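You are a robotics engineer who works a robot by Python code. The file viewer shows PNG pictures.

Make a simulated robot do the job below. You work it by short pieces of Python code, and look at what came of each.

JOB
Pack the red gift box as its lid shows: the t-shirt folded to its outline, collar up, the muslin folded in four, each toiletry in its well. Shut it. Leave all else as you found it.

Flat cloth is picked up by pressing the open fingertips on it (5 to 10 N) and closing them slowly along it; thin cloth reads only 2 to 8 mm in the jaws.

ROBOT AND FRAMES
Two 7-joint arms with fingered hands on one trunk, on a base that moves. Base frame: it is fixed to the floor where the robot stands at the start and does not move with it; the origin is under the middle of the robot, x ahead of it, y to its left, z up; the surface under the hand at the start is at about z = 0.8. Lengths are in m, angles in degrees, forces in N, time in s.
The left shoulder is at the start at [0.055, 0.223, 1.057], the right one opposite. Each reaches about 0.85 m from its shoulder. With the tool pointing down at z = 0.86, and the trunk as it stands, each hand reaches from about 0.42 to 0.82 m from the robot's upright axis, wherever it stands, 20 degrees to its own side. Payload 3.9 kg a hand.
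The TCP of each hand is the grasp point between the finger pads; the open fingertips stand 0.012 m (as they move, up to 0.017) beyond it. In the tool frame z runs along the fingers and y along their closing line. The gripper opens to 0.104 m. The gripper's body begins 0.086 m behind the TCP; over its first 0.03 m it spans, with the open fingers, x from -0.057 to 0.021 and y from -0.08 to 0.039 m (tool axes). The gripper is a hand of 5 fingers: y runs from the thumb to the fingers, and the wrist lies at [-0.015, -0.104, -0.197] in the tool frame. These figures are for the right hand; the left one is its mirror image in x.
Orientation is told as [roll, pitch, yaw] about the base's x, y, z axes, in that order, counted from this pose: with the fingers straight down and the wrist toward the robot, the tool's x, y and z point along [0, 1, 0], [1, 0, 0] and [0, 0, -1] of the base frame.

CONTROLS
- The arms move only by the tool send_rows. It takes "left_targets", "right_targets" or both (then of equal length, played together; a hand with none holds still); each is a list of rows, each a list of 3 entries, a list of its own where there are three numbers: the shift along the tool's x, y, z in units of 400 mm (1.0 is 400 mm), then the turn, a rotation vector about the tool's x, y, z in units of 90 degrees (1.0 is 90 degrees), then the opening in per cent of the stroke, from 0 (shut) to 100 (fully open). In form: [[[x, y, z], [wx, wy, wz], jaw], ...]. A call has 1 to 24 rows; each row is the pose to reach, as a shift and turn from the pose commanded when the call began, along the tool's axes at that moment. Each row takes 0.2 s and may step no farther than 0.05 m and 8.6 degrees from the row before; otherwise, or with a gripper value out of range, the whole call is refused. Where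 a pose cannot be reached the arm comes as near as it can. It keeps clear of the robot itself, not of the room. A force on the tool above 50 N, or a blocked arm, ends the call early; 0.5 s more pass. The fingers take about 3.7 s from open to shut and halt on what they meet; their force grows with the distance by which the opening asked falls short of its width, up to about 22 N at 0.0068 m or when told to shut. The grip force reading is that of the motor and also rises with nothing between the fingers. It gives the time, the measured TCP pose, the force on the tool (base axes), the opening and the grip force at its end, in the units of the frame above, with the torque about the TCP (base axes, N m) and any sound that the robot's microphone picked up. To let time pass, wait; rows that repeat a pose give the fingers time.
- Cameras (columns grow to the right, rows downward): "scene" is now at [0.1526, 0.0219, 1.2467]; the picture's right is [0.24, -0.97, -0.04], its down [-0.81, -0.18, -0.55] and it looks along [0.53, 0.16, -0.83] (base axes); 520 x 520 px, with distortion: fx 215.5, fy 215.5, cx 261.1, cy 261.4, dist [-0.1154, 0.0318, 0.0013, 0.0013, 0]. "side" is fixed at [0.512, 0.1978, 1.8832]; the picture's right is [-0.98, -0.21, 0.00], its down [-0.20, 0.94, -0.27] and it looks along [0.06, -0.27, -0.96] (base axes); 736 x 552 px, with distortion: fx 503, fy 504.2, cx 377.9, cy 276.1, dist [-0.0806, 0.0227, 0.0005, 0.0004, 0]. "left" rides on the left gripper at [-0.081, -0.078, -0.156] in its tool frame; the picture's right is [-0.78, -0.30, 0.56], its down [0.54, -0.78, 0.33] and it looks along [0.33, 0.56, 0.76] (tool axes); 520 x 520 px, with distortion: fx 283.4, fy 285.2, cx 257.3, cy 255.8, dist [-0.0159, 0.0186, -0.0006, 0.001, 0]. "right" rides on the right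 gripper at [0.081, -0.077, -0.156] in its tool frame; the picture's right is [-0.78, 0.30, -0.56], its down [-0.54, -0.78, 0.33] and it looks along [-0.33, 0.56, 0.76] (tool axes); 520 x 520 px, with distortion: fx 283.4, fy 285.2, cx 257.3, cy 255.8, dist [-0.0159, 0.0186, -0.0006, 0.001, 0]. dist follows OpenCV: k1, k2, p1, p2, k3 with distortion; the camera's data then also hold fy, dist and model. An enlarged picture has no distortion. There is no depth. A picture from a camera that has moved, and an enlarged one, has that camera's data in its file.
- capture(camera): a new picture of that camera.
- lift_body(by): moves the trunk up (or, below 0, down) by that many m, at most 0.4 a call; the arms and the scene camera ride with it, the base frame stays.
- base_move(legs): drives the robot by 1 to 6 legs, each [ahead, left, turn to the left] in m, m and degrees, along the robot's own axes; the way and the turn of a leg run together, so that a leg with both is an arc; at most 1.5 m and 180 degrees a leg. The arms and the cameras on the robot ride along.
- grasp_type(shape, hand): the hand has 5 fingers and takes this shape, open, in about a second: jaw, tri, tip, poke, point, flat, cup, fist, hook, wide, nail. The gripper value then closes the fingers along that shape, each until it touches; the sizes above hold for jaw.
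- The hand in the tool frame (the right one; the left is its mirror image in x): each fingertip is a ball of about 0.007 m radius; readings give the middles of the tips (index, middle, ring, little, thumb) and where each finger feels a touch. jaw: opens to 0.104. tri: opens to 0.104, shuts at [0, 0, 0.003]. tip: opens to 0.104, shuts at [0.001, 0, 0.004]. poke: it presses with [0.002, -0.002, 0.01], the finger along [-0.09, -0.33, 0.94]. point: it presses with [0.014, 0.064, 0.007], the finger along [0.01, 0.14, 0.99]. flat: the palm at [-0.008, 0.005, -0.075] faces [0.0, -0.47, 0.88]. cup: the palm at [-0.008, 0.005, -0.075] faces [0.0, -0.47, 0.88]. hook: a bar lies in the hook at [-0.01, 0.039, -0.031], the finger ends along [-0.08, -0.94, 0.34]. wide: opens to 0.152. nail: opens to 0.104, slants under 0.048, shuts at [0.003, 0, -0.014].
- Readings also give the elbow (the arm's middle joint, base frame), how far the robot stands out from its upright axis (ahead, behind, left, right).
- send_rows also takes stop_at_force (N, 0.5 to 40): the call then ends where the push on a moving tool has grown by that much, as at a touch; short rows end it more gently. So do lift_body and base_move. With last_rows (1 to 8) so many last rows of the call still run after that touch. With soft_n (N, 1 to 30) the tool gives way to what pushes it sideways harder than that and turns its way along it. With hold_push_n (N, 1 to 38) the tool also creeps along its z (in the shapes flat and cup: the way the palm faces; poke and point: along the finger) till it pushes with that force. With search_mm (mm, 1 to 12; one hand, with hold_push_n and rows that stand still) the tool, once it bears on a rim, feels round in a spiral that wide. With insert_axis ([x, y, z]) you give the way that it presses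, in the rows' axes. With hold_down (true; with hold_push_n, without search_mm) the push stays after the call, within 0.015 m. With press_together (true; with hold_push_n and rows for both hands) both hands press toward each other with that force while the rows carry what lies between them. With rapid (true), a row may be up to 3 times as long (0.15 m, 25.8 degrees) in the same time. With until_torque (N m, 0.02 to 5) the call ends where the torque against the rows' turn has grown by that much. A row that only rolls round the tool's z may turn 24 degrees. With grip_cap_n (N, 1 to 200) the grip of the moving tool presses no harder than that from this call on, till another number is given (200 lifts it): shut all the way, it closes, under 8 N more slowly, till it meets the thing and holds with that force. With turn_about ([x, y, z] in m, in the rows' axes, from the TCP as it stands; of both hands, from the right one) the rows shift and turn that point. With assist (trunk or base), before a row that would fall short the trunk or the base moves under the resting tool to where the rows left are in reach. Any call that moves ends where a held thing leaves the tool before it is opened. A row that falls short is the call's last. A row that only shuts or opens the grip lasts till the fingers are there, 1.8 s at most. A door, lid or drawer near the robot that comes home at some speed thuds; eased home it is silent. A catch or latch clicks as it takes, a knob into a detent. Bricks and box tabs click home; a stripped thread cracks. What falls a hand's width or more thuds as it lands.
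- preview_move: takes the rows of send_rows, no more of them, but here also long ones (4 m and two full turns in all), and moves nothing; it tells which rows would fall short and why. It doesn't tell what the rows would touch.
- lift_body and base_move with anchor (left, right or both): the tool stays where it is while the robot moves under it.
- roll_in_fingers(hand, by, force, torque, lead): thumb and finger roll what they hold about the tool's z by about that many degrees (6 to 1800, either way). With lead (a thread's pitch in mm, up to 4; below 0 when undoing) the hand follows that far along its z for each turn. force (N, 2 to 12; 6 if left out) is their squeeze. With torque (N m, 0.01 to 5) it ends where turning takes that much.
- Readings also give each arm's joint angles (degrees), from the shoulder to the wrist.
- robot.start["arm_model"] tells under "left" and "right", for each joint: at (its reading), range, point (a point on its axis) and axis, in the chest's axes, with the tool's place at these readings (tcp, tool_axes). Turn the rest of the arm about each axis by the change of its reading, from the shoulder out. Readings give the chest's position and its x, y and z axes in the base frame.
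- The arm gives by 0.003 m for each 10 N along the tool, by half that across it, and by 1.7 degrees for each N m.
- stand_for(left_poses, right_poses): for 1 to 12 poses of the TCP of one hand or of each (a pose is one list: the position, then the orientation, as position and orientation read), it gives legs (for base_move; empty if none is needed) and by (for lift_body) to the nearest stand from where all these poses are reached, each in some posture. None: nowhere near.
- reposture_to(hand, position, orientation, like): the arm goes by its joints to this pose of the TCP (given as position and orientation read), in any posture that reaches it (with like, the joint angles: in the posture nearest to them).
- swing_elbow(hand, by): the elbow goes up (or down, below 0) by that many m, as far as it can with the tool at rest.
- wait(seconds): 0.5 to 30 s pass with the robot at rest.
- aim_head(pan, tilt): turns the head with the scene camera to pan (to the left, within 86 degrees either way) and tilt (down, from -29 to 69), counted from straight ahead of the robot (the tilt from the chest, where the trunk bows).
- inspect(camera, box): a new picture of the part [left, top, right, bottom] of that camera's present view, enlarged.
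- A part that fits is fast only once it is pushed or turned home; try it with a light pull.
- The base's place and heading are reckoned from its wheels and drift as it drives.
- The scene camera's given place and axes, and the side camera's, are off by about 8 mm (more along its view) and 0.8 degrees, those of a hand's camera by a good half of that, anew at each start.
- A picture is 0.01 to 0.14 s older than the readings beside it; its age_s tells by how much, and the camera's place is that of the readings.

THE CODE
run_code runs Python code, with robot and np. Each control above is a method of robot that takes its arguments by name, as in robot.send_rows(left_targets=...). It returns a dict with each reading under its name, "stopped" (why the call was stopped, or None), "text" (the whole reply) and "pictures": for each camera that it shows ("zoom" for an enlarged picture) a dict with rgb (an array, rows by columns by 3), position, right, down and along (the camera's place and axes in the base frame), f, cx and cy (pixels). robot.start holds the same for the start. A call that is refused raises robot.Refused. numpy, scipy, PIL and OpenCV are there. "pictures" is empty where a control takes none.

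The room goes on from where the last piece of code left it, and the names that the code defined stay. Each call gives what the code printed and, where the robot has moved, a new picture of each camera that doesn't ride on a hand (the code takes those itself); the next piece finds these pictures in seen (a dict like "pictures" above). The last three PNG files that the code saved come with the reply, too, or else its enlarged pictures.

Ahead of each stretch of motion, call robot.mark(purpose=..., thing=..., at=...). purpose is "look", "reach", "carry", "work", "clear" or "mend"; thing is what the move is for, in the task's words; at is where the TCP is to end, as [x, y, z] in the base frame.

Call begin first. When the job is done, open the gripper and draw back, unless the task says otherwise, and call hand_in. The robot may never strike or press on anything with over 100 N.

Request:
begin()

```text
The code runs in /workdir/runs/start0.
time: 0.0
left_position: [0.4567, 0.3206, 0.9982]
left_orientation: [-0.1, 0.1, 0.0]
left_contact_force: [0.0, 0.0, 0.0]
left_wrist_torque: [0.0, 0.0, 0.0]
left_gripper_width: 0.1037
left_grasp_force: 0.1
left_shape: jaw
left_fingertips: [[-0.0058, 0.0583, 0.0026], [0.0103, 0.0582, 0.0052], [0.0287, 0.0601, 0.0004], [0.0434, 0.0575, -0.0186], [-0.0004, -0.0596, 0.0025]]
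left_joint angles: [78.3, 68.0, -35.4, 121.1, 73.4, -98.4, 42.2]
left_elbow: [0.186, 0.522, 1.025]
right_position: [0.5095, -0.1165, 0.998]
right_orientation: [0.2, 0.2, -0.1]
right_contact_force: [0.0, 0.0, 0.0]
right_wrist_torque: [0.0, 0.0, 0.0]
right_gripper_width: 0.1037
right_grasp_force: 0.0
right_shape: jaw
right_fingertips: [[0.0054, 0.0589, 0.0031], [-0.0111, 0.0601, 0.004], [-0.0277, 0.0591, -0.0002], [-0.0433, 0.0569, -0.019], [-0.0002, -0.0595, 0.002]]
right_joint angles: [107.6, 37.9, -73.7, 112.0, -111.1, 96.2, -110.1]
right_elbow: [0.322, -0.409, 1.103]
trunk travel left (down, up): [-0.181, 0.211]
robot x, y, heading: [0.0019, 0.0016, -0.1]
stands out: [0.58, 0.42, 0.6, 0.48]
chest position: [0.0176, 0.001, 1.0627]
chest axes: [[0.9872, -0.0002, -0.1598], [0.0, 1.0, -0.0009], [0.1598, 0.0009, 0.9872]]
head pan, tilt: [13.9, 47.3]
at 0 s; pictures: scene, side
```

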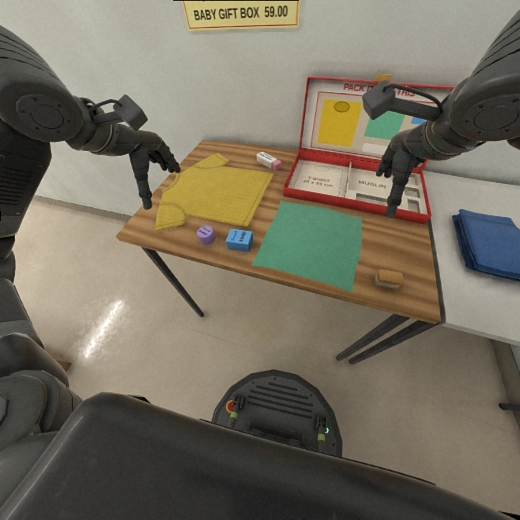

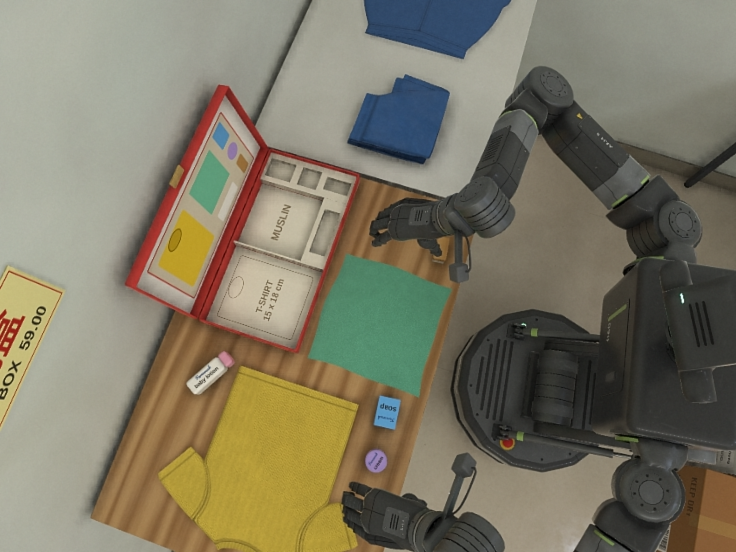

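```python
import numpy as np, cv2
from PIL import Image
print(robot.start.keys())
for k,v in robot.start['pictures'].items():
    print(k, {a:b for a,b in v.items() if a!='rgb'})
def save(p,name):
    Image.fromarray(p['rgb']).save(name)
r=robot.inspect(camera='side', box=[110,70,380,370]); Z1=r['pictures']['zoom']; save(Z1,'z1.png'); print({a:b for a,b in Z1.items() if a!='rgb'}, Z1['rgb'].shape)
r=robot.inspect(camera='scene', box=[270,60,450,240]); Z2=r['pictures']['zoom']; save(Z2,'z2.png')
r=robot.inspect(camera='side', box=[140,330,420,552]); Z3=r['pictures']['zoom']; save(Z3,'z3.png')
print(robot.start['arm_model'])
```

```text
dict_keys(['stopped', 'text', 'time', 'left_position', 'left_orientation', 'left_contact_force', 'left_wrist_torque', 'left_gripper_width', 'left_grasp_force', 'left_shape', 'left_fingertips', 'left_joint angles', 'left_elbow', 'right_position', 'right_orientation', 'right_contact_force', 'right_wrist_torque', 'right_gripper_width', 'right_grasp_force', 'right_shape', 'right_fingertips', 'right_joint angles', 'right_elbow', 'trunk travel left (down, up)', 'robot x, y, heading', 'stands out', 'chest position', 'chest axes', 'head pan, tilt', 'pictures', 'arm_model'])
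scene {'position': array([0.1526, 0.0219, 1.2467]), 'right': array([ 0.2367, -0.9709, -0.0374]), 'down': array([-0.8129, -0.1768, -0.5548]), 'along': array([ 0.5321,  0.1618, -0.8311]), 'f': 215.5, 'cx': 261.1, 'cy': 261.4, 'fy': 215.5, 'dist': array([-0.1154,  0.0318,  0.0013,  0.0013,  0.    ]), 'model': 'radial', 'age_s': 0.029}
right {'position': array([ 0.4339, -0.0361,  1.1548]), 'right': array([ 0.2989, -0.7777,  0.5531]), 'down': array([-0.7785, -0.5339, -0.3299]), 'along': array([ 0.5518, -0.3319, -0.765 ]), 'f': 283.4, 'cx': 257.3, 'cy': 255.8, 'fy': 285.2, 'dist': array([-0.0159,  0.0186, -0.0006,  0.001 ,  0.    ]), 'model': 'radial', 'age_s': 0.015}
left {'position': array([0.3798, 0.2393, 1.1542]), 'right': array([-0.2965, -0.7776, -0.5546]), 'down': array([-0.7781,  0.5334, -0.3318]), 'along': array([ 0.5538,  0.3332, -0.7631]), 'f': 283.4, 'cx': 257.3, 'cy': 255.8, 'fy': 285.2, 'dist': array([-0.0159,  0.0186, -0.0006,  0.001 ,  0.    ]), 'model': 'radial', 'age_s': 0.027}
side {'position': array([0.512 , 0.1978, 1.8832]), 'right': array([-0.9776, -0.2106,  0.    ]), 'down': array([-0.2026,  0.9402, -0.2737]), 'along': array([ 0.0576, -0.2675, -0.9618]), 'f': 503.0, 'cx': 377.9, 'cy': 276.1, 'fy': 504.2, 'dist': array([-0.0806,  0.0227,  0.0005,  0.0004,  0.    ]), 'model': 'radial', 'age_s': 0.042}
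{'position': array([0.512 , 0.1978, 1.8832]), 'right': array([-0.9776, -0.2106,  0.    ]), 'down': array([-0.2026,  0.9402, -0.2737]), 'along': array([ 0.0576, -0.2675, -0.9618]), 'f': 895.8, 'cx': 613.2, 'cy': 379.4, 'age_s': 0.042} (550, 736, 3)
{'left': {'at': [78.26, 67.96, -35.42, 121.1, 73.4, -98.36, 42.25], 'range': [[-66.0, 170.0], [-23.0, 147.0], [-147.0, 147.0], [2.0, 144.0], [-164.0, 164.0], [-115.0, 115.0], [-172.0, 172.0]], 'point': [[0.0381, 0.1526, 0.0006], [0.0381, 0.2221, 0.0006], [0.0742, 0.3132, -0.0067], [0.1723, 0.5214, -0.0101], [0.2246, 0.4706, 0.0566], [0.3072, 0.3338, 0.186], [0.3469, 0.3338, 0.1479]], 'axis': [[0.0001, -1.0, -0.0009], [0.2018, -0.0008, 0.9794], [-0.3674, -0.927, 0.0749], [0.6229, -0.3051, -0.7204], [-0.4016, 0.6656, -0.6291], [-0.4655, -0.7399, -0.4857], [-0.7219, -0.0001, 0.692]], 'slides': [False, False, False, False, False, False, False], 'tcp': [0.4418, 0.3188, 0.008], 'tool_axes': [[0.0003, 1.0, 0.0004], [0.9871, -0.0004, 0.1601], [0.1601, 0.0004, -0.9871]]}, 'right': {'at': [107.62, 37.93, -73.69, 111.99, -111.14, 96.16, -110.1], 'range': [[-66.0, 170.0], [-23.0, 147.0], [-147.0, 147.0], [2.0, 144.0], [-164.0, 164.0], [-115.0, 115.0], [-172.0, 172.0]], 'point': [[0.0382, -0.1545, 0.0003], [0.0382, -0.224, 0.0002], [0.1121, -0.2844, 0.0238], [0.2939, -0.4103, 0.0876], [0.3269, -0.3258, 0.1269], [0.3599, -0.1342, 0.1938], [0.3995, -0.134, 0.1557]], 'axis': [[0.0001, -1.0, -0.0009], [0.3043, 0.0009, -0.9526], [0.7514, -0.6148, 0.2395], [-0.4565, -0.2223, 0.8615], [0.1604, 0.9319, 0.3255], [-0.6516, 0.3476, -0.6742], [0.7199, 0.0034, -0.694]], 'slides': [False, False, False, False, False, False, False], 'tcp': [0.4941, -0.1183, 0.0156], 'tool_axes': [[0.0005, 1.0, 0.0054], [0.9876, -0.0013, 0.1573], [0.1573, 0.0053, -0.9875]]}}
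at 0 s; pictures: z1.png, z2.png, z3.png
```

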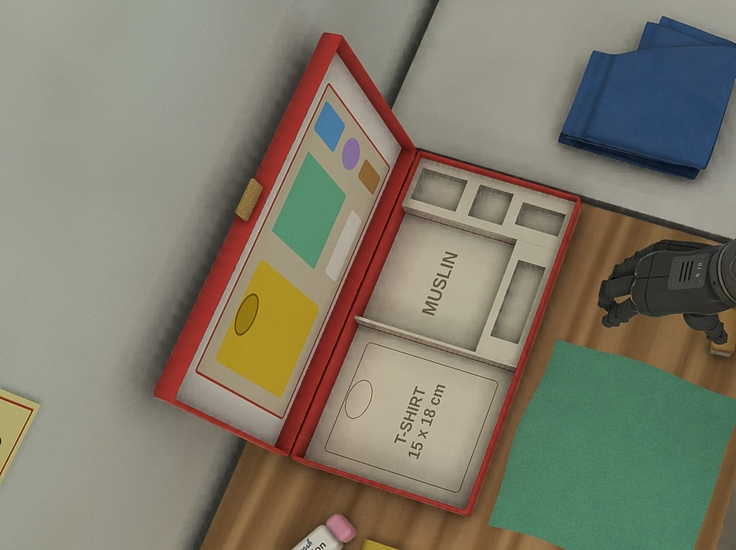

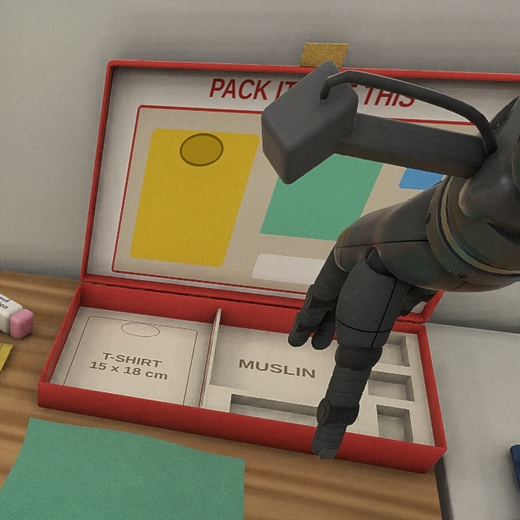

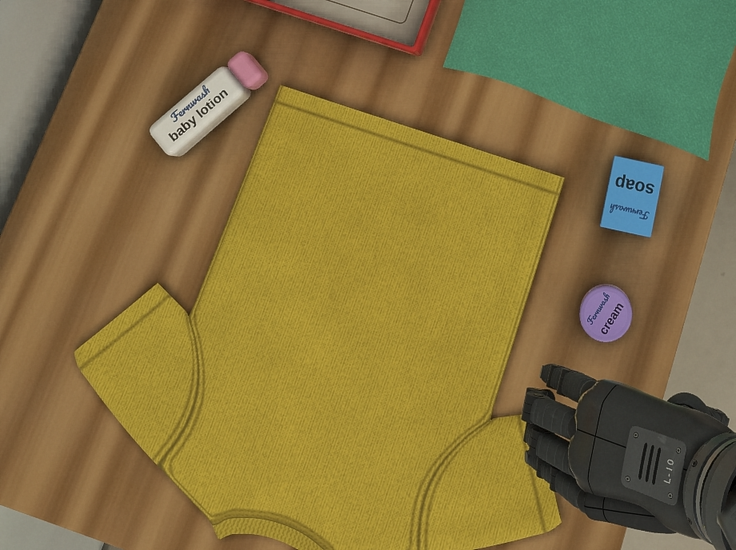

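```python
P0=robot.start['pictures']
save(P0['left'],'l.png'); save(P0['right'],'r.png')
r=robot.inspect(camera='scene', box=[110,120,300,280]); Z4=r['pictures']['zoom']; save(Z4,'z4.png')
```

```text
at 0 s; pictures: l.png, r.png, z4.png
```

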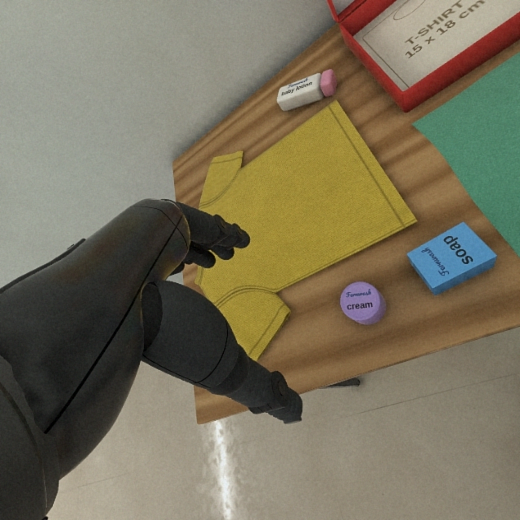

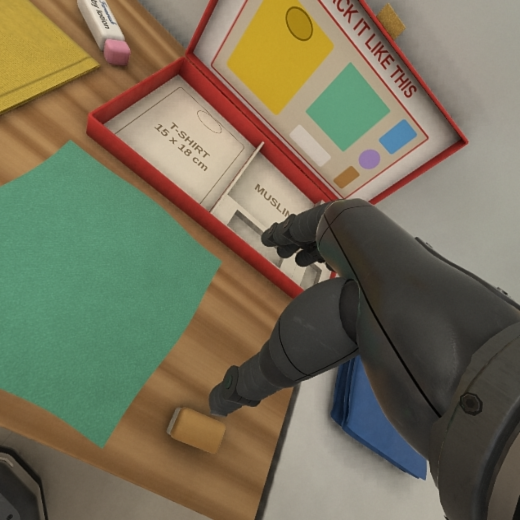

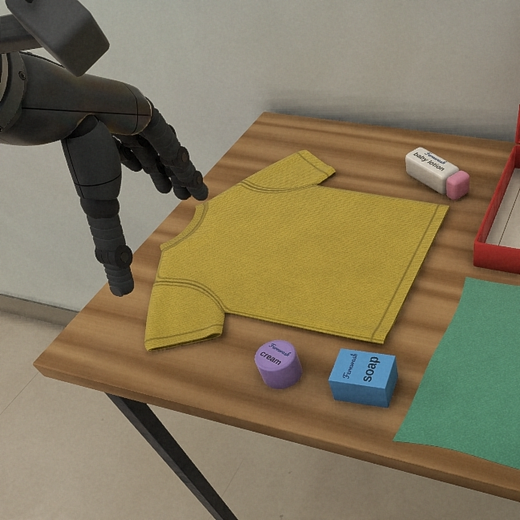

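```python
from scipy.spatial.transform import Rotation as Rot
from PIL import ImageDraw
def camK(p):
    K=np.array([[p['f'],0,p['cx']],[0,p.get('fy',p['f']),p['cy']],[0,0,1.]])
    d=np.array(p.get('dist',np.zeros(5)),float)
    R=np.array([p['right'],p['down'],p['along']],float)
    return K,d,R,np.array(p['position'],float)
def ray(p,u,v):
    K,d,R,c=camK(p)
    xy=cv2.undistortPointsIter(np.array([[[u,v]]],float),K,d,None,None,(cv2.TERM_CRITERIA_COUNT|cv2.TERM_CRITERIA_EPS,100,1e-10))[0,0]
    w=R.T@np.array([xy[0],xy[1],1.]); return c,w/np.linalg.norm(w)
def onz(p,u,v,z):
    c,w=ray(p,u,v); return c+w*(z-c[2])/w[2]
def proj(p,X):
    K,d,R,c=camK(p); X=np.atleast_2d(X)
    Y=(X-c)@R.T
    x=Y[:,0]/Y[:,2]; y=Y[:,1]/Y[:,2]; r2=x*x+y*y
    k=1+d[0]*r2+d[1]*r2*r2+d[4]*r2**3
    xd=x*k+2*d[2]*x*y+d[3]*(r2+2*x*x); yd=y*k+d[2]*(r2+2*y*y)+2*d[3]*x*y
    uv=np.stack([K[0,0]*xd+K[0,2],K[1,1]*yd+K[1,2]],1)
    uv[(Y[:,2]<=0.01)]=-1000
    return uv
def tri(obs):
    A=np.zeros((3,3));b=np.zeros(3);rs=[]
    for p,u,v in obs:
        c,w=ray(p,u,v); M=np.eye(3)-np.outer(w,w); A+=M;b+=M@c; rs.append((c,w))
    X=np.linalg.solve(A,b)
    return X,[round(float(np.linalg.norm(np.cross(X-c,w))),4) for c,w in rs]
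def ortho(p,z,xr,yr,res=0.001,grid=0.05,name=None):
    # picture up = +x, picture left = +y
    xs=np.arange(xr[1],xr[0],-res); ys=np.arange(yr[1],yr[0],-res)
    X,Y=np.meshgrid(xs,ys,indexing='ij')
    uv=proj(p,np.stack([X.ravel(),Y.ravel(),np.full(X.size,z)],1)).astype(np.float32)
    im=cv2.remap(p['rgb'],uv[:,0].reshape(X.shape),uv[:,1].reshape(X.shape),cv2.INTER_CUBIC)
    I=Image.fromarray(im); D=ImageDraw.Draw(I,'RGBA')
    if grid:
        for x in np.arange(np.ceil(xr[0]/grid)*grid,xr[1],grid):
            r=(xr[1]-x)/res; D.line([0,r,I.size[0],r],fill=(255,255,255,70)); D.text((2,r-11),'%.2f'%x,fill=(255,255,255,255))
        for y in np.arange(np.ceil(yr[0]/grid)*grid,yr[1],grid):
            c=(yr[1]-y)/res; D.line([c,0,c,I.size[1]],fill=(255,255,255,70)); D.text((c+2,2),'%.2f'%y,fill=(255,255,255,255))
    if name: I.save(name)
    return I
# table height from matching points
print(tri([(Z3,281,86),(Z4,449,206),(P0['left'],337,100),(P0['right'],100,67)]))
print(tri([(Z3,564,178),(Z4,384,343),(P0['left'],417,222)]))
print(tri([(Z3,444,68),(Z4,467,278),(P0['left'],414,125),(P0['right'],72,140)]))
print(tri([(Z3,158,284),(Z4,336,171),(P0['left'],243,151)]))
print(tri([(Z1,556,341),(P0['right'],221,265),(Z2,245,459)]))
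ortho(P0['side'],0.80,(0.25,1.10),(-0.35,0.70),res=0.001,name='o_side.png')
ortho(P0['scene'],0.80,(0.25,1.10),(-0.35,0.70),res=0.001,name='o_scene.png')
```

```text
(array([0.82234847, 0.15527407, 0.79091323]), [0.0044, 0.002, 0.0036, 0.0046])
(array([0.55611273, 0.17849547, 0.78392158]), [0.0022, 0.0029, 0.0048])
(array([0.68218838, 0.1059    , 0.78879803]), [0.0044, 0.0012, 0.0052, 0.0039])
(array([0.88137817, 0.34214327, 0.79203578]), [0.003, 0.0033, 0.0023])
(array([ 0.65598409, -0.14374092,  0.78787446]), [0.0049, 0.0092, 0.0056])
at 0 s; pictures: o_side.png, o_scene.png
```

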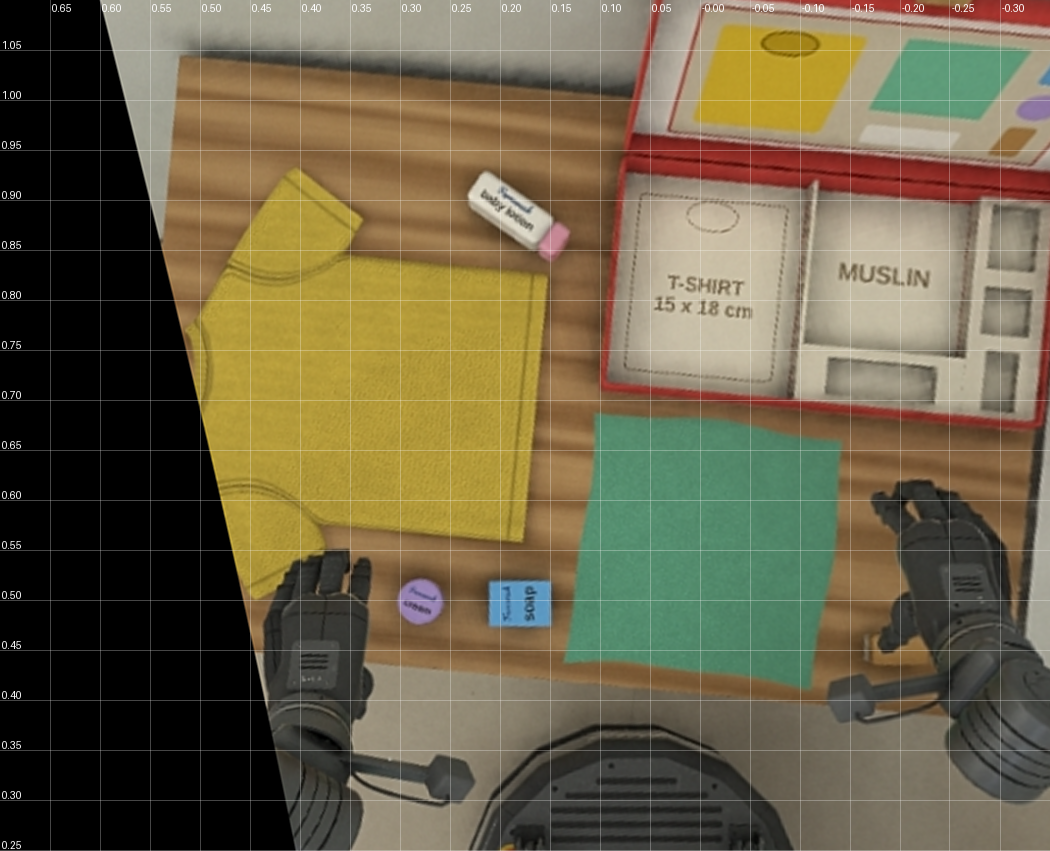

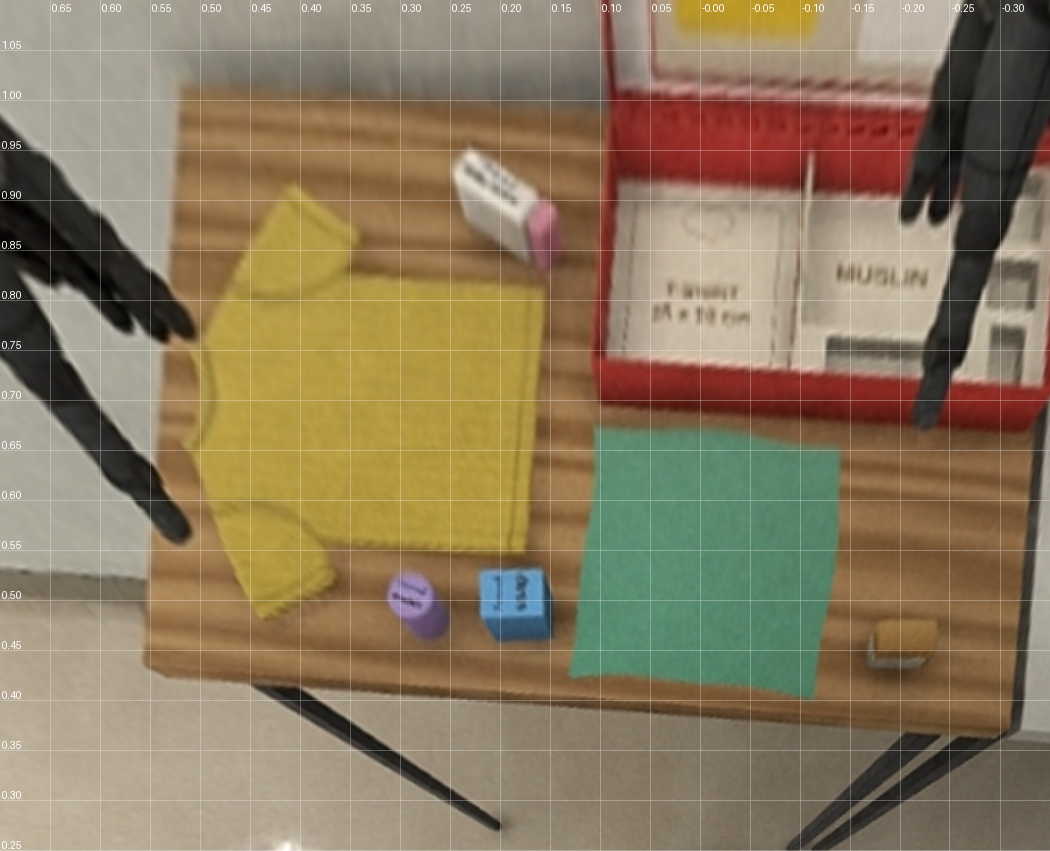

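```python
r=robot.inspect(camera='right', box=[180,0,480,240]); Z5=r['pictures']['zoom']; save(Z5,'z5.png')
r=robot.inspect(camera='right', box=[150,380,250,480]); Z6=r['pictures']['zoom']; save(Z6,'z6.png')
r=robot.inspect(camera='side', box=[235,135,375,285]); Z7=r['pictures']['zoom']; save(Z7,'z7.png')
```

```text
at 0 s; pictures: z5.png, z6.png, z7.png
```

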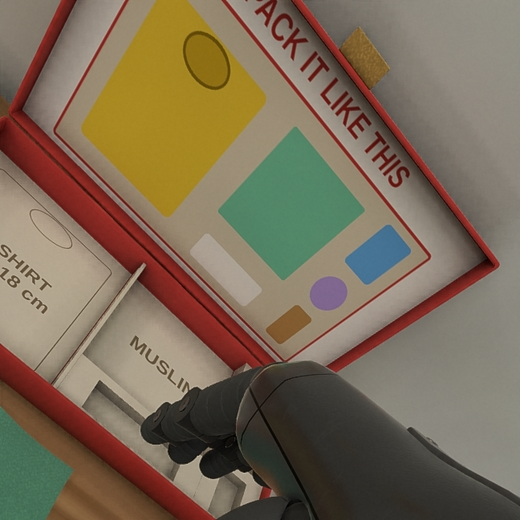

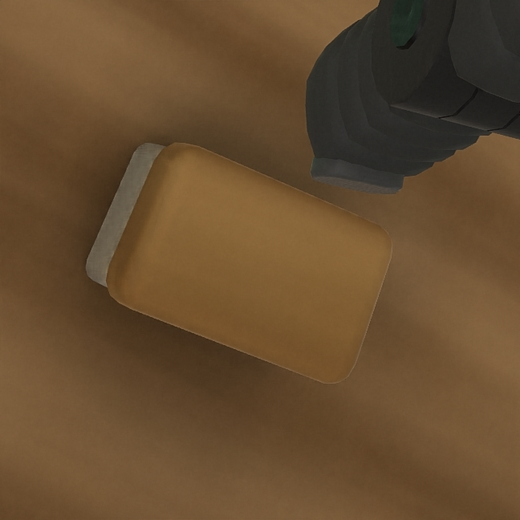

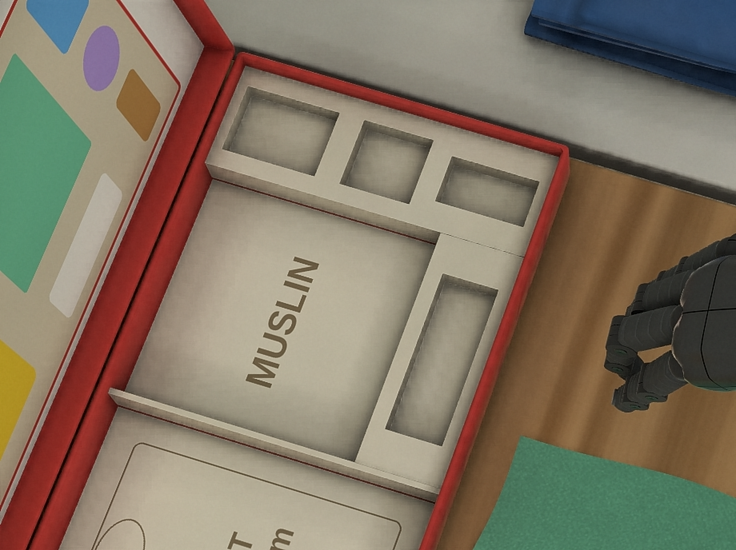

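```python
r=robot.inspect(camera='scene', box=[360,250,420,310]); Z8=r['pictures']['zoom']; save(Z8,'z8.png')
r=robot.inspect(camera='side', box=[115,120,245,250]); Z9=r['pictures']['zoom']; save(Z9,'z9.png')
r=robot.inspect(camera='left', box=[325,190,515,360]); Z10=r['pictures']['zoom']; save(Z10,'z10.png')
```

```text
at 0 s; pictures: z8.png, z9.png, z10.png
```

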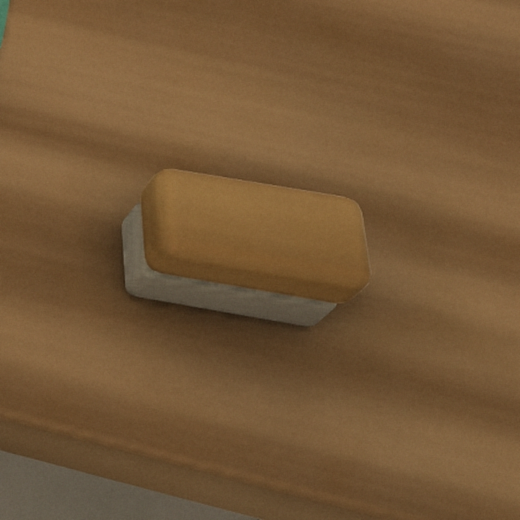

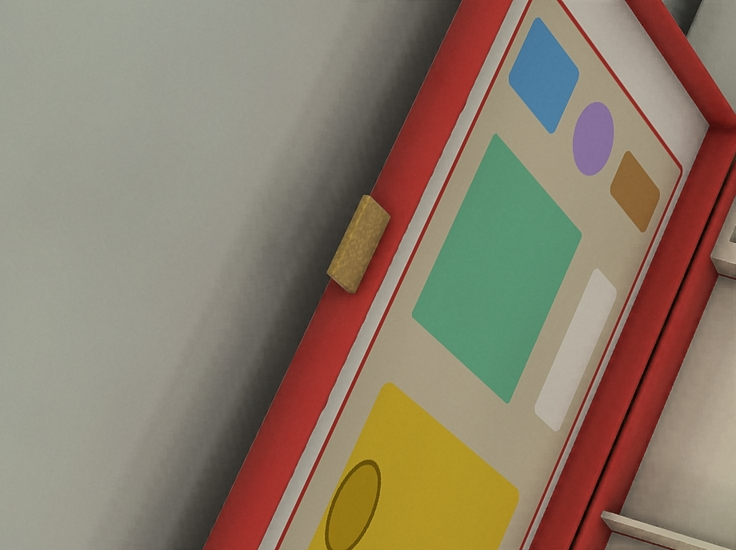

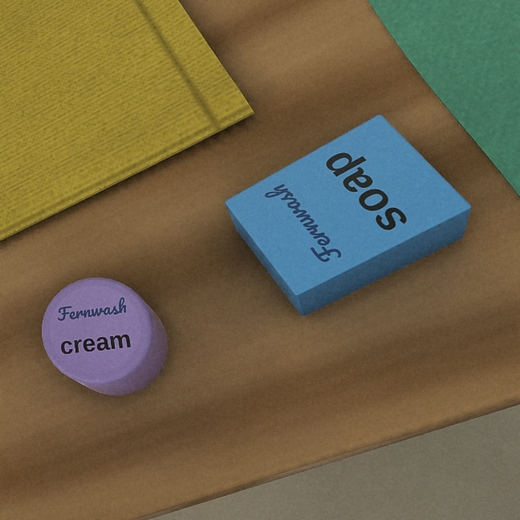

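```python
def zoom(cam,box,name=None):
    p=robot.inspect(camera=cam, box=box)['pictures']['zoom']
    if name: save(p,name)
    return p
Z11=zoom('side',[275,235,485,435],'z11.png')
Z12=zoom('scene',[215,170,385,310],'z12.png')
Z13=zoom('right',[0,30,280,310],'z13.png')
```

```text
at 0 s; pictures: z11.png, z12.png, z13.png
```

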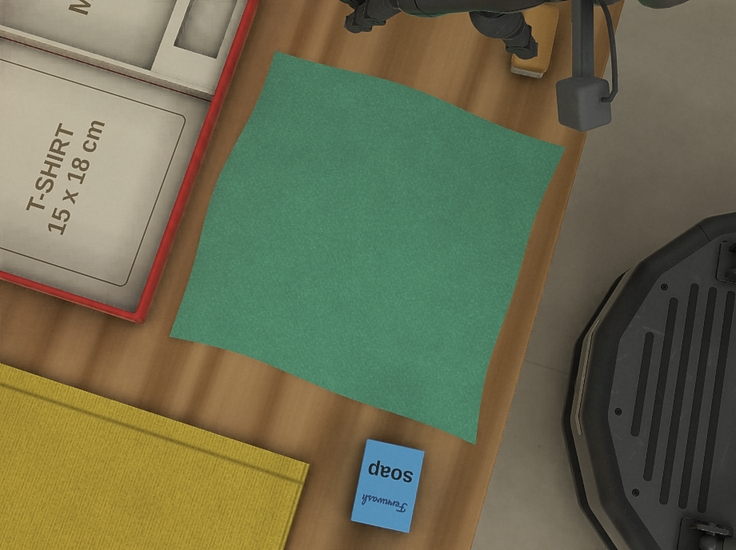

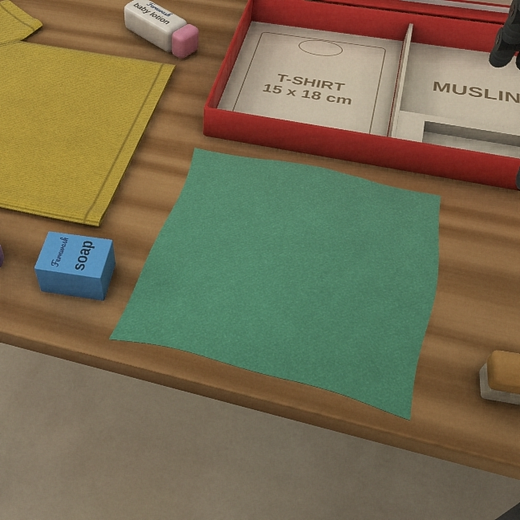

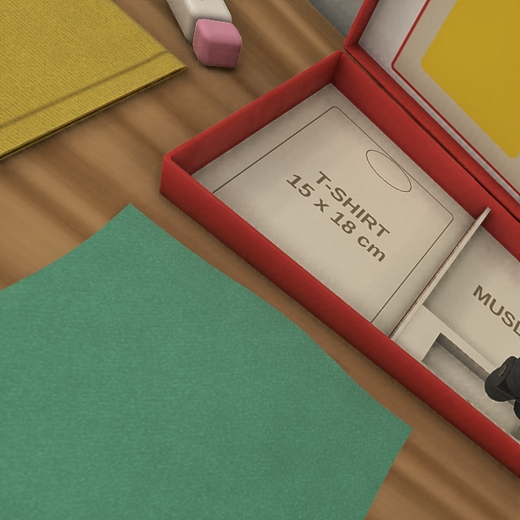

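```python
Z14=zoom('left',[260,0,520,260],'z14.png')
Z15=zoom('side',[185,215,345,365],'z15.png')
Z16=zoom('scene',[275,135,375,225],'z16.png')
```

```text
at 0 s; pictures: z14.png, z15.png, z16.png
```

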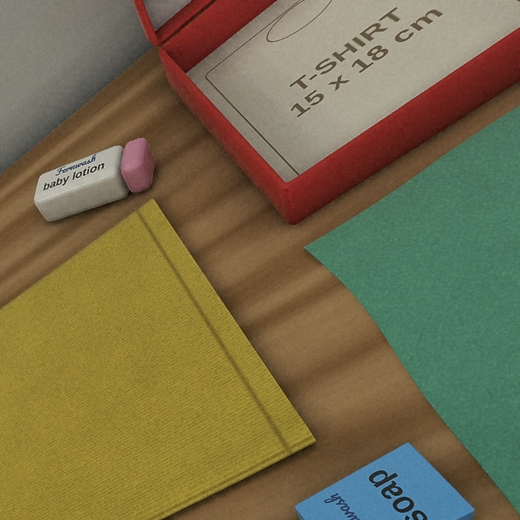

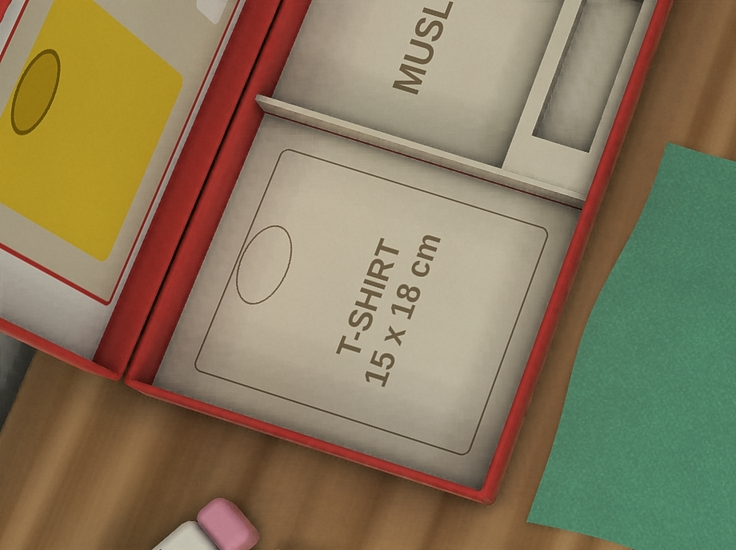

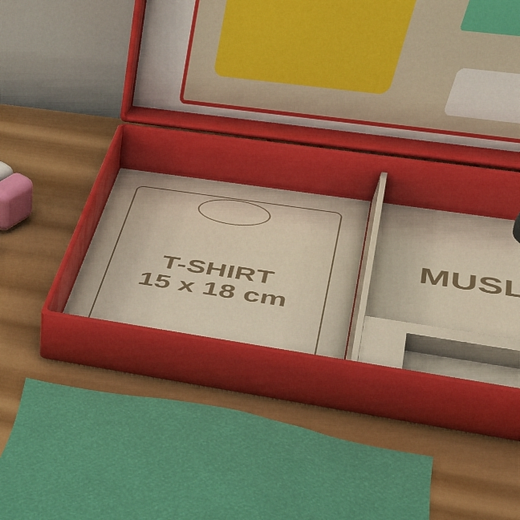

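```python
from scipy.optimize import least_squares
for p,n in [(Z1,'side'),(Z3,'side'),(Z7,'side'),(Z9,'side'),(Z11,'side'),(Z15,'side'),(Z2,'scene'),(Z4,'scene'),(Z8,'scene'),(Z12,'scene'),(Z16,'scene'),(Z5,'right'),(Z6,'right'),(Z13,'right'),(Z10,'left'),(Z14,'left')]: p['cam']=n
for n in P0: P0[n]['cam']=n
CORR={n:np.zeros(6) for n in ['side','scene','left','right']}
def C(p,corr=None):
    corr=CORR if corr is None else corr
    e=corr[p['cam']]
    R=np.array([p['right'],p['down'],p['along']],float)
    U,_,Vt=np.linalg.svd(R); R=U@Vt
    q=dict(p); q['position']=np.array(p['position'])+R.T@e[:3]
    R2=(R.T@Rot.from_rotvec(e[3:]).as_matrix()).T
    q['right'],q['down'],q['along']=R2
    return q
OBS={
 'hemF':[(Z3,281,86),(Z12,175,65),(Z4,449,206),(Z13,188,68),(Z14,154,198)],
 'hemN':[(Z3,564,178),(Z11,309,463),(Z12,99,225),(Z10,254,116),(Z14,316,440)],
 'mFL':[(Z11,170,336),(Z15,527,521),(Z12,194,149),(Z16,26,378),(Z13,131,203),(Z14,304,247)],
 'mFR':[(Z11,275,52),(Z15,666,143),(Z7,523,436),(Z12,440,197),(Z16,432,457),(Z13,412,431)],
 'mNL':[(Z11,476,444),(Z3,709,160),(Z12,110,340),(Z4,393,441)],
 'mNR':[(Z11,564,146),(Z12,411,419),(P0['right'],103,447)],
 'soap1':[(Z3,615,156),(Z11,367,438),(Z10,380,114),(Z14,408,443),(Z12,113,238),(Z4,395,355)],
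 'soap2':[(Z3,663,166),(Z11,424,450),(Z10,471,206),(Z12,103,273),(Z4,390,388)],
 'soap3':[(Z3,651,237),(Z11,409,533),(Z10,297,296),(Z12,35,266),(Z4,329,381)],
 'soap4':[(Z3,600,228),(Z11,351,521),(Z10,225,203),(Z12,48,232),(Z4,339,349)],
 'divB':[(Z15,259,96),(Z7,111,390),(Z16,384,173),(Z13,487,208),(Z5,143,264)],
 'ell':[(Z15,264,265),(Z16,234,212),(Z13,389,170),(Z5,51,229)],
 'oFL':[(Z15,197,369),(Z16,136,187),(Z13,336,107),(Z14,206,74)],
 'oFR':[(Z15,284,151),(Z16,341,213),(Z13,453,218)],
 'slv':[(Z3,158,284),(Z4,336,171),(P0['left'],243,151)],
 'lidell':[(Z15,36,92),(Z2,201,149),(Z5,206,60),(Z9,353,505)],
 'wellL':[(Z15,533,136),(Z7,386,428),(Z16,406,334),(Z13,440,333)],
 'tabNL':[(Z4,33,363),(P0['left'],197,423)],
 'tabFL':[(Z4,263,112),(P0['left'],173,162),(P0['side'],92,517)],
 'lidcream':[(Z9,593,138),(Z5,329,293)],
}
ONT={'mFL':0.001,'mFR':0.001,'mNL':0.001,'mNR':0.001,'tabNL':0,'tabFL':0}
def BA(OBS,extra=None,verbose=True):
    names=list(OBS); cams=['side','scene','left','right']
    X0=np.array([tri(OBS[n])[0] for n in names])
    def unpack(x): return {c:x[6*i:6*i+6] for i,c in enumerate(cams)}, x[24], x[25:].reshape(-1,3)
    def res(x):
        corr,zt,X=unpack(x); r=[]
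        for c in cams:
            s=1 if c in('side','scene') else 0.55
            r+=list(corr[c][:3]/(np.array([.005,.005,.008])*s))+list(corr[c][3:]/(np.radians(.5)*s))
        for n,Xi in zip(names,X):
            for p,u,v in OBS[n]:
                r+=list((proj(C(p,corr),Xi)[0]-[u,v])/1.2)
            if n in ONT: r.append((Xi[2]-zt-ONT[n])/0.001)
        if extra: r+=list(extra(corr,zt,dict(zip(names,X))))
        return np.array(r)
    s=least_squares(res,np.r_[np.zeros(24),0.79,X0.ravel()],loss='soft_l1',x_scale=0.01)
    corr,zt,X=unpack(s.x)
    if verbose:
        print('cost',s.cost,'zt',zt)
        for c in cams: print(c,np.round(corr[c][:3]*1000,1),np.round(np.degrees(corr[c][3:]),2))
        for n,Xi in zip(names,X): print(n,np.round(Xi,4),[round(float(np.linalg.norm(proj(C(p,corr),Xi)[0]-[u,v])),1) for p,u,v in OBS[n]])
    return corr,zt,dict(zip(names,X))
CORR,ZT,PT=BA(OBS)
```

```text
cost 33.99009867646319 zt 0.7967516618543675
side [ 1.9  2.  -4.2] [-0.1   0.57 -0.01]
scene [-8.7 -1.5 -5.8] [-0.14  0.08  1.22]
left [ 1.5 -2.3  4.3] [-0.17  0.13 -0.19]
right [-0.   0.7 -0.9] [ 0.07 -0.06 -0.04]
hemF [0.8111 0.1547 0.7997] [0.6, 0.9, 0.7, 0.6, 0.9]
hemN [0.5448 0.1802 0.8012] [0.5, 1.2, 0.8, 3.0, 1.3]
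mFL [0.6734 0.108  0.7982] [0.7, 0.7, 1.3, 0.3, 0.8, 0.9]
mFR [ 0.6447 -0.1398  0.7975] [1.2, 2.0, 1.7, 0.9, 0.6, 2.3]
mNL [0.422  0.1385 0.7975] [0.3, 0.0, 0.6, 0.2]
mNR [ 0.3955 -0.1098  0.7976] [0.5, 0.3, 0.2]
soap1 [0.5051 0.1539 0.8316] [0.6, 1.2, 0.2, 0.8, 0.9, 0.5]
soap2 [0.4625 0.153  0.8299] [0.7, 0.7, 0.6, 4.4, 3.7]
soap3 [0.4612 0.213  0.8311] [0.3, 0.4, 0.1, 1.7, 1.5]
soap4 [0.5046 0.2138 0.8302] [1.3, 0.2, 1.2, 0.8, 1.7]
divB [ 0.8943 -0.1071  0.8244] [1.1, 0.6, 0.4, 1.9, 1.4]
ell [ 0.8679 -0.0095  0.8024] [0.3, 0.7, 0.9, 0.1]
oFL [0.8889 0.0614 0.8026] [0.2, 2.0, 1.6, 0.6]
oFR [ 0.8767 -0.0835  0.8022] [1.6, 1.3, 1.0]
slv [0.866  0.3388 0.8029] [0.4, 0.8, 0.1]
lidell [ 0.9526 -0.0404  0.9801] [0.9, 0.2, 1.0, 2.5]
wellL [ 0.7239 -0.1193  0.8218] [0.7, 1.0, 0.3, 0.2]
tabNL [0.4479 0.5782 0.7967] [0.5, 0.8]
tabFL [1.0292 0.5206 0.7969] [0.9, 0.2, 0.6]
lidcream [ 0.9209 -0.2742  0.9291] [0.2, 0.5]
at 0 s; pictures: none, as the robot has not moved
```

```python
OBS['soap2']=OBS['soap2'][:3]
CORR,ZT,PT=BA(OBS,verbose=False); print(ZT)
np.set_printoptions(precision=4,suppress=True)
def T(*obs): 
    X,e=tri([(C(p),u,v) for p,u,v in obs]); return X,e
def Pz(p,u,v,z): return onz(C(p),u,v,z)
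print('box NL top',T((Z15,494,503),(Z16,42,313),(Z13,163,156),(Z14,290,190)))
print('box NL bottom',T((Z16,41,356),(Z13,160,192),(Z14,292,226)))
print('box FL top',T((Z15,125,379),(Z16,118,124),(Z13,342,50),(Z14,158,47)))
print('box NR top',T((Z7,569,146),(Z2,447,448)))
print('lid top R',T((Z1,330,33),(Z5,499,266)))
print('lid top L',T((Z1,153,395),(Z2,108,60)))
print('tab',T((Z9,365,196),(Z5,389,68),(Z2,349,44)),T((Z9,328,275),(Z5,360,27),(Z2,303,42)))
zw=0.822
W={'soap':[(248,86),(339,113),(315,176),(222,148)],'cream':[(363,121),(434,140),(412,203),(340,183)],'brush':[(452,156),(539,181),(523,227),(435,202)],'lotion':[(442,274),(498,290),(443,446),(386,428)]}
WELL={}
for k,v in W.items():
    q=np.array([Pz(Z7,u,w,zw) for u,w in v]); WELL[k]=q.mean(0)
    print(k,q.mean(0),np.linalg.norm(q[1]-q[0]),np.linalg.norm(q[2]-q[1]),np.degrees(np.arctan2(*(q[0]-q[1]+q[3]-q[2])[1::-1])))
print('muslin bay',[Pz(Z7,*a) for a in [(213,179,.802),(437,243,.802),(440,233,.822),(356,462,.822),(205,162,.822),(128,391,.802)]])
print('shirt bay',[Pz(Z15,*a) for a in [(153,384,.802),(264,114,.802),(580,209,.802),(483,490,.802)]])
print('outline',[Pz(Z15,*a) for a in [(194,371,.802),(282,148,.802),(549,228,.802),(468,457,.802)]])
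ortho(C(P0['side']),0.799,(0.35,1.05),(-0.35,0.62),res=0.001,name='o_side.png')
ortho(C(Z4),0.80,(0.40,1.0),(0.1,0.62),res=0.0007,name='o_scene.png')
ortho(C(Z3),0.80,(0.40,1.0),(0.1,0.62),res=0.0007,name='o_z3.png')
```

```text
0.7970268365015908
box NL top (array([0.6901, 0.1027, 0.836 ]), [0.0027, 0.0009, 0.0029, 0.0013])
box NL bottom (array([0.697 , 0.1025, 0.7971]), [0.0005, 0.0003, 0.0003])
box FL top (array([0.9171, 0.0812, 0.8338]), [0.0014, 0.0017, 0.0006, 0.0009])
box NR top (array([ 0.654 , -0.3227,  0.8358]), [0.0004, 0.0004])
lid top R (array([ 0.9309, -0.3529,  1.0515]), [0.0036, 0.0036])
lid top L (array([0.9787, 0.0777, 1.0514]), [0.0017, 0.0017])
tab (array([ 0.9484, -0.1556,  1.0716]), [0.0006, 0.0006, 0.001]) (array([ 0.9518, -0.1157,  1.0722]), [0.0004, 0.0021, 0.0017])
soap [ 0.8392 -0.3013  0.822 ] 0.0626811099518288 0.04662093878284968 -5.753470780761239
cream [ 0.7671 -0.2945  0.822 ] 0.04798983224656132 0.04607172539646798 -4.277568537099513
brush [ 0.6998 -0.2878  0.822 ] 0.05861844600923757 0.03345659595382481 -5.0140125335906935
lotion [ 0.7008 -0.1714  0.822 ] 0.03699741242453938 0.10770116949172957 -5.421717760683444
muslin bay [array([ 0.8794, -0.2677,  0.802 ]), array([ 0.7266, -0.2547,  0.802 ]), array([ 0.7224, -0.2533,  0.822 ]), array([ 0.7365, -0.0948,  0.822 ]), array([ 0.8808, -0.2694,  0.822 ]), array([ 0.8921, -0.1155,  0.802 ])]
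shirt bay [array([0.912 , 0.0755, 0.802 ]), array([ 0.8956, -0.1034,  0.802 ]), array([ 0.6876, -0.0849,  0.802 ]), array([0.7025, 0.0957, 0.802 ])]
outline [array([0.8903, 0.0628, 0.802 ]), array([ 0.8783, -0.0842,  0.802 ]), array([ 0.7033, -0.069 ,  0.802 ]), array([0.7161, 0.0786, 0.802 ])]
at 0 s; pictures: o_side.png, o_scene.png, o_z3.png
```

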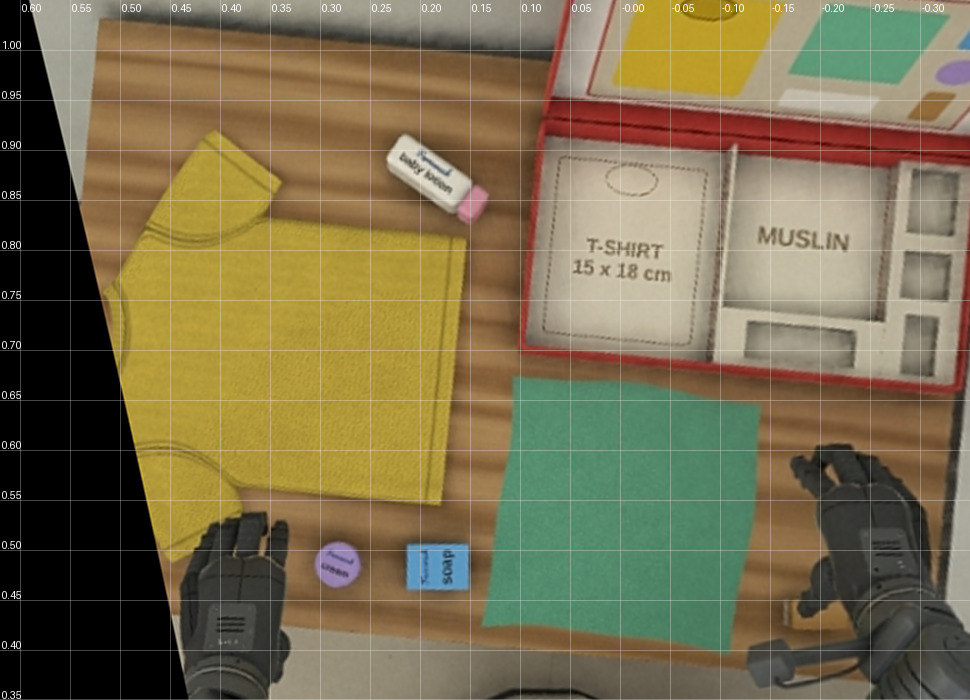

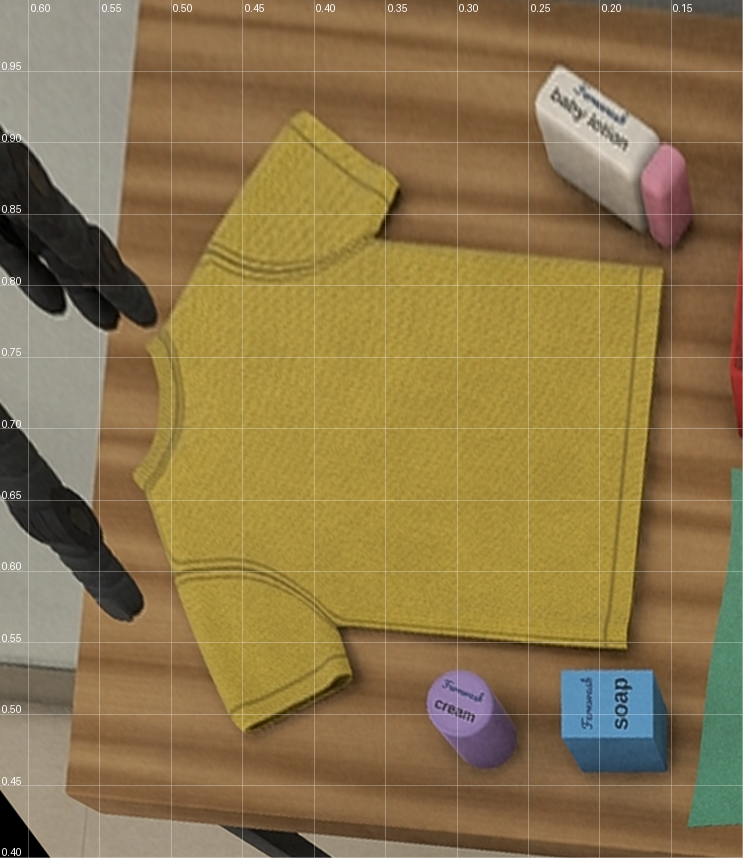

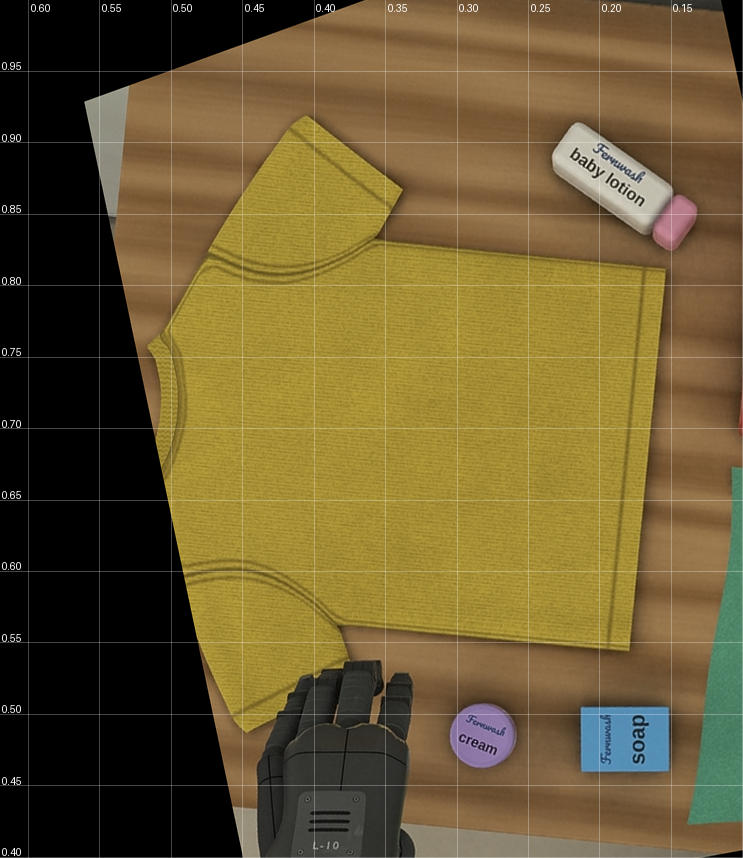

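```python
Za=zoom('scene',[150,160,205,215],'za.png')
Zb=zoom('left',[200,270,310,380],'zb.png')
Zc=zoom('side',[150,440,290,552],'zc.png')
print([m for m in dir(robot) if not m.startswith('_')])
```

```text
['Refused', 'start']
at 0 s; pictures: za.png, zb.png, zc.png
```

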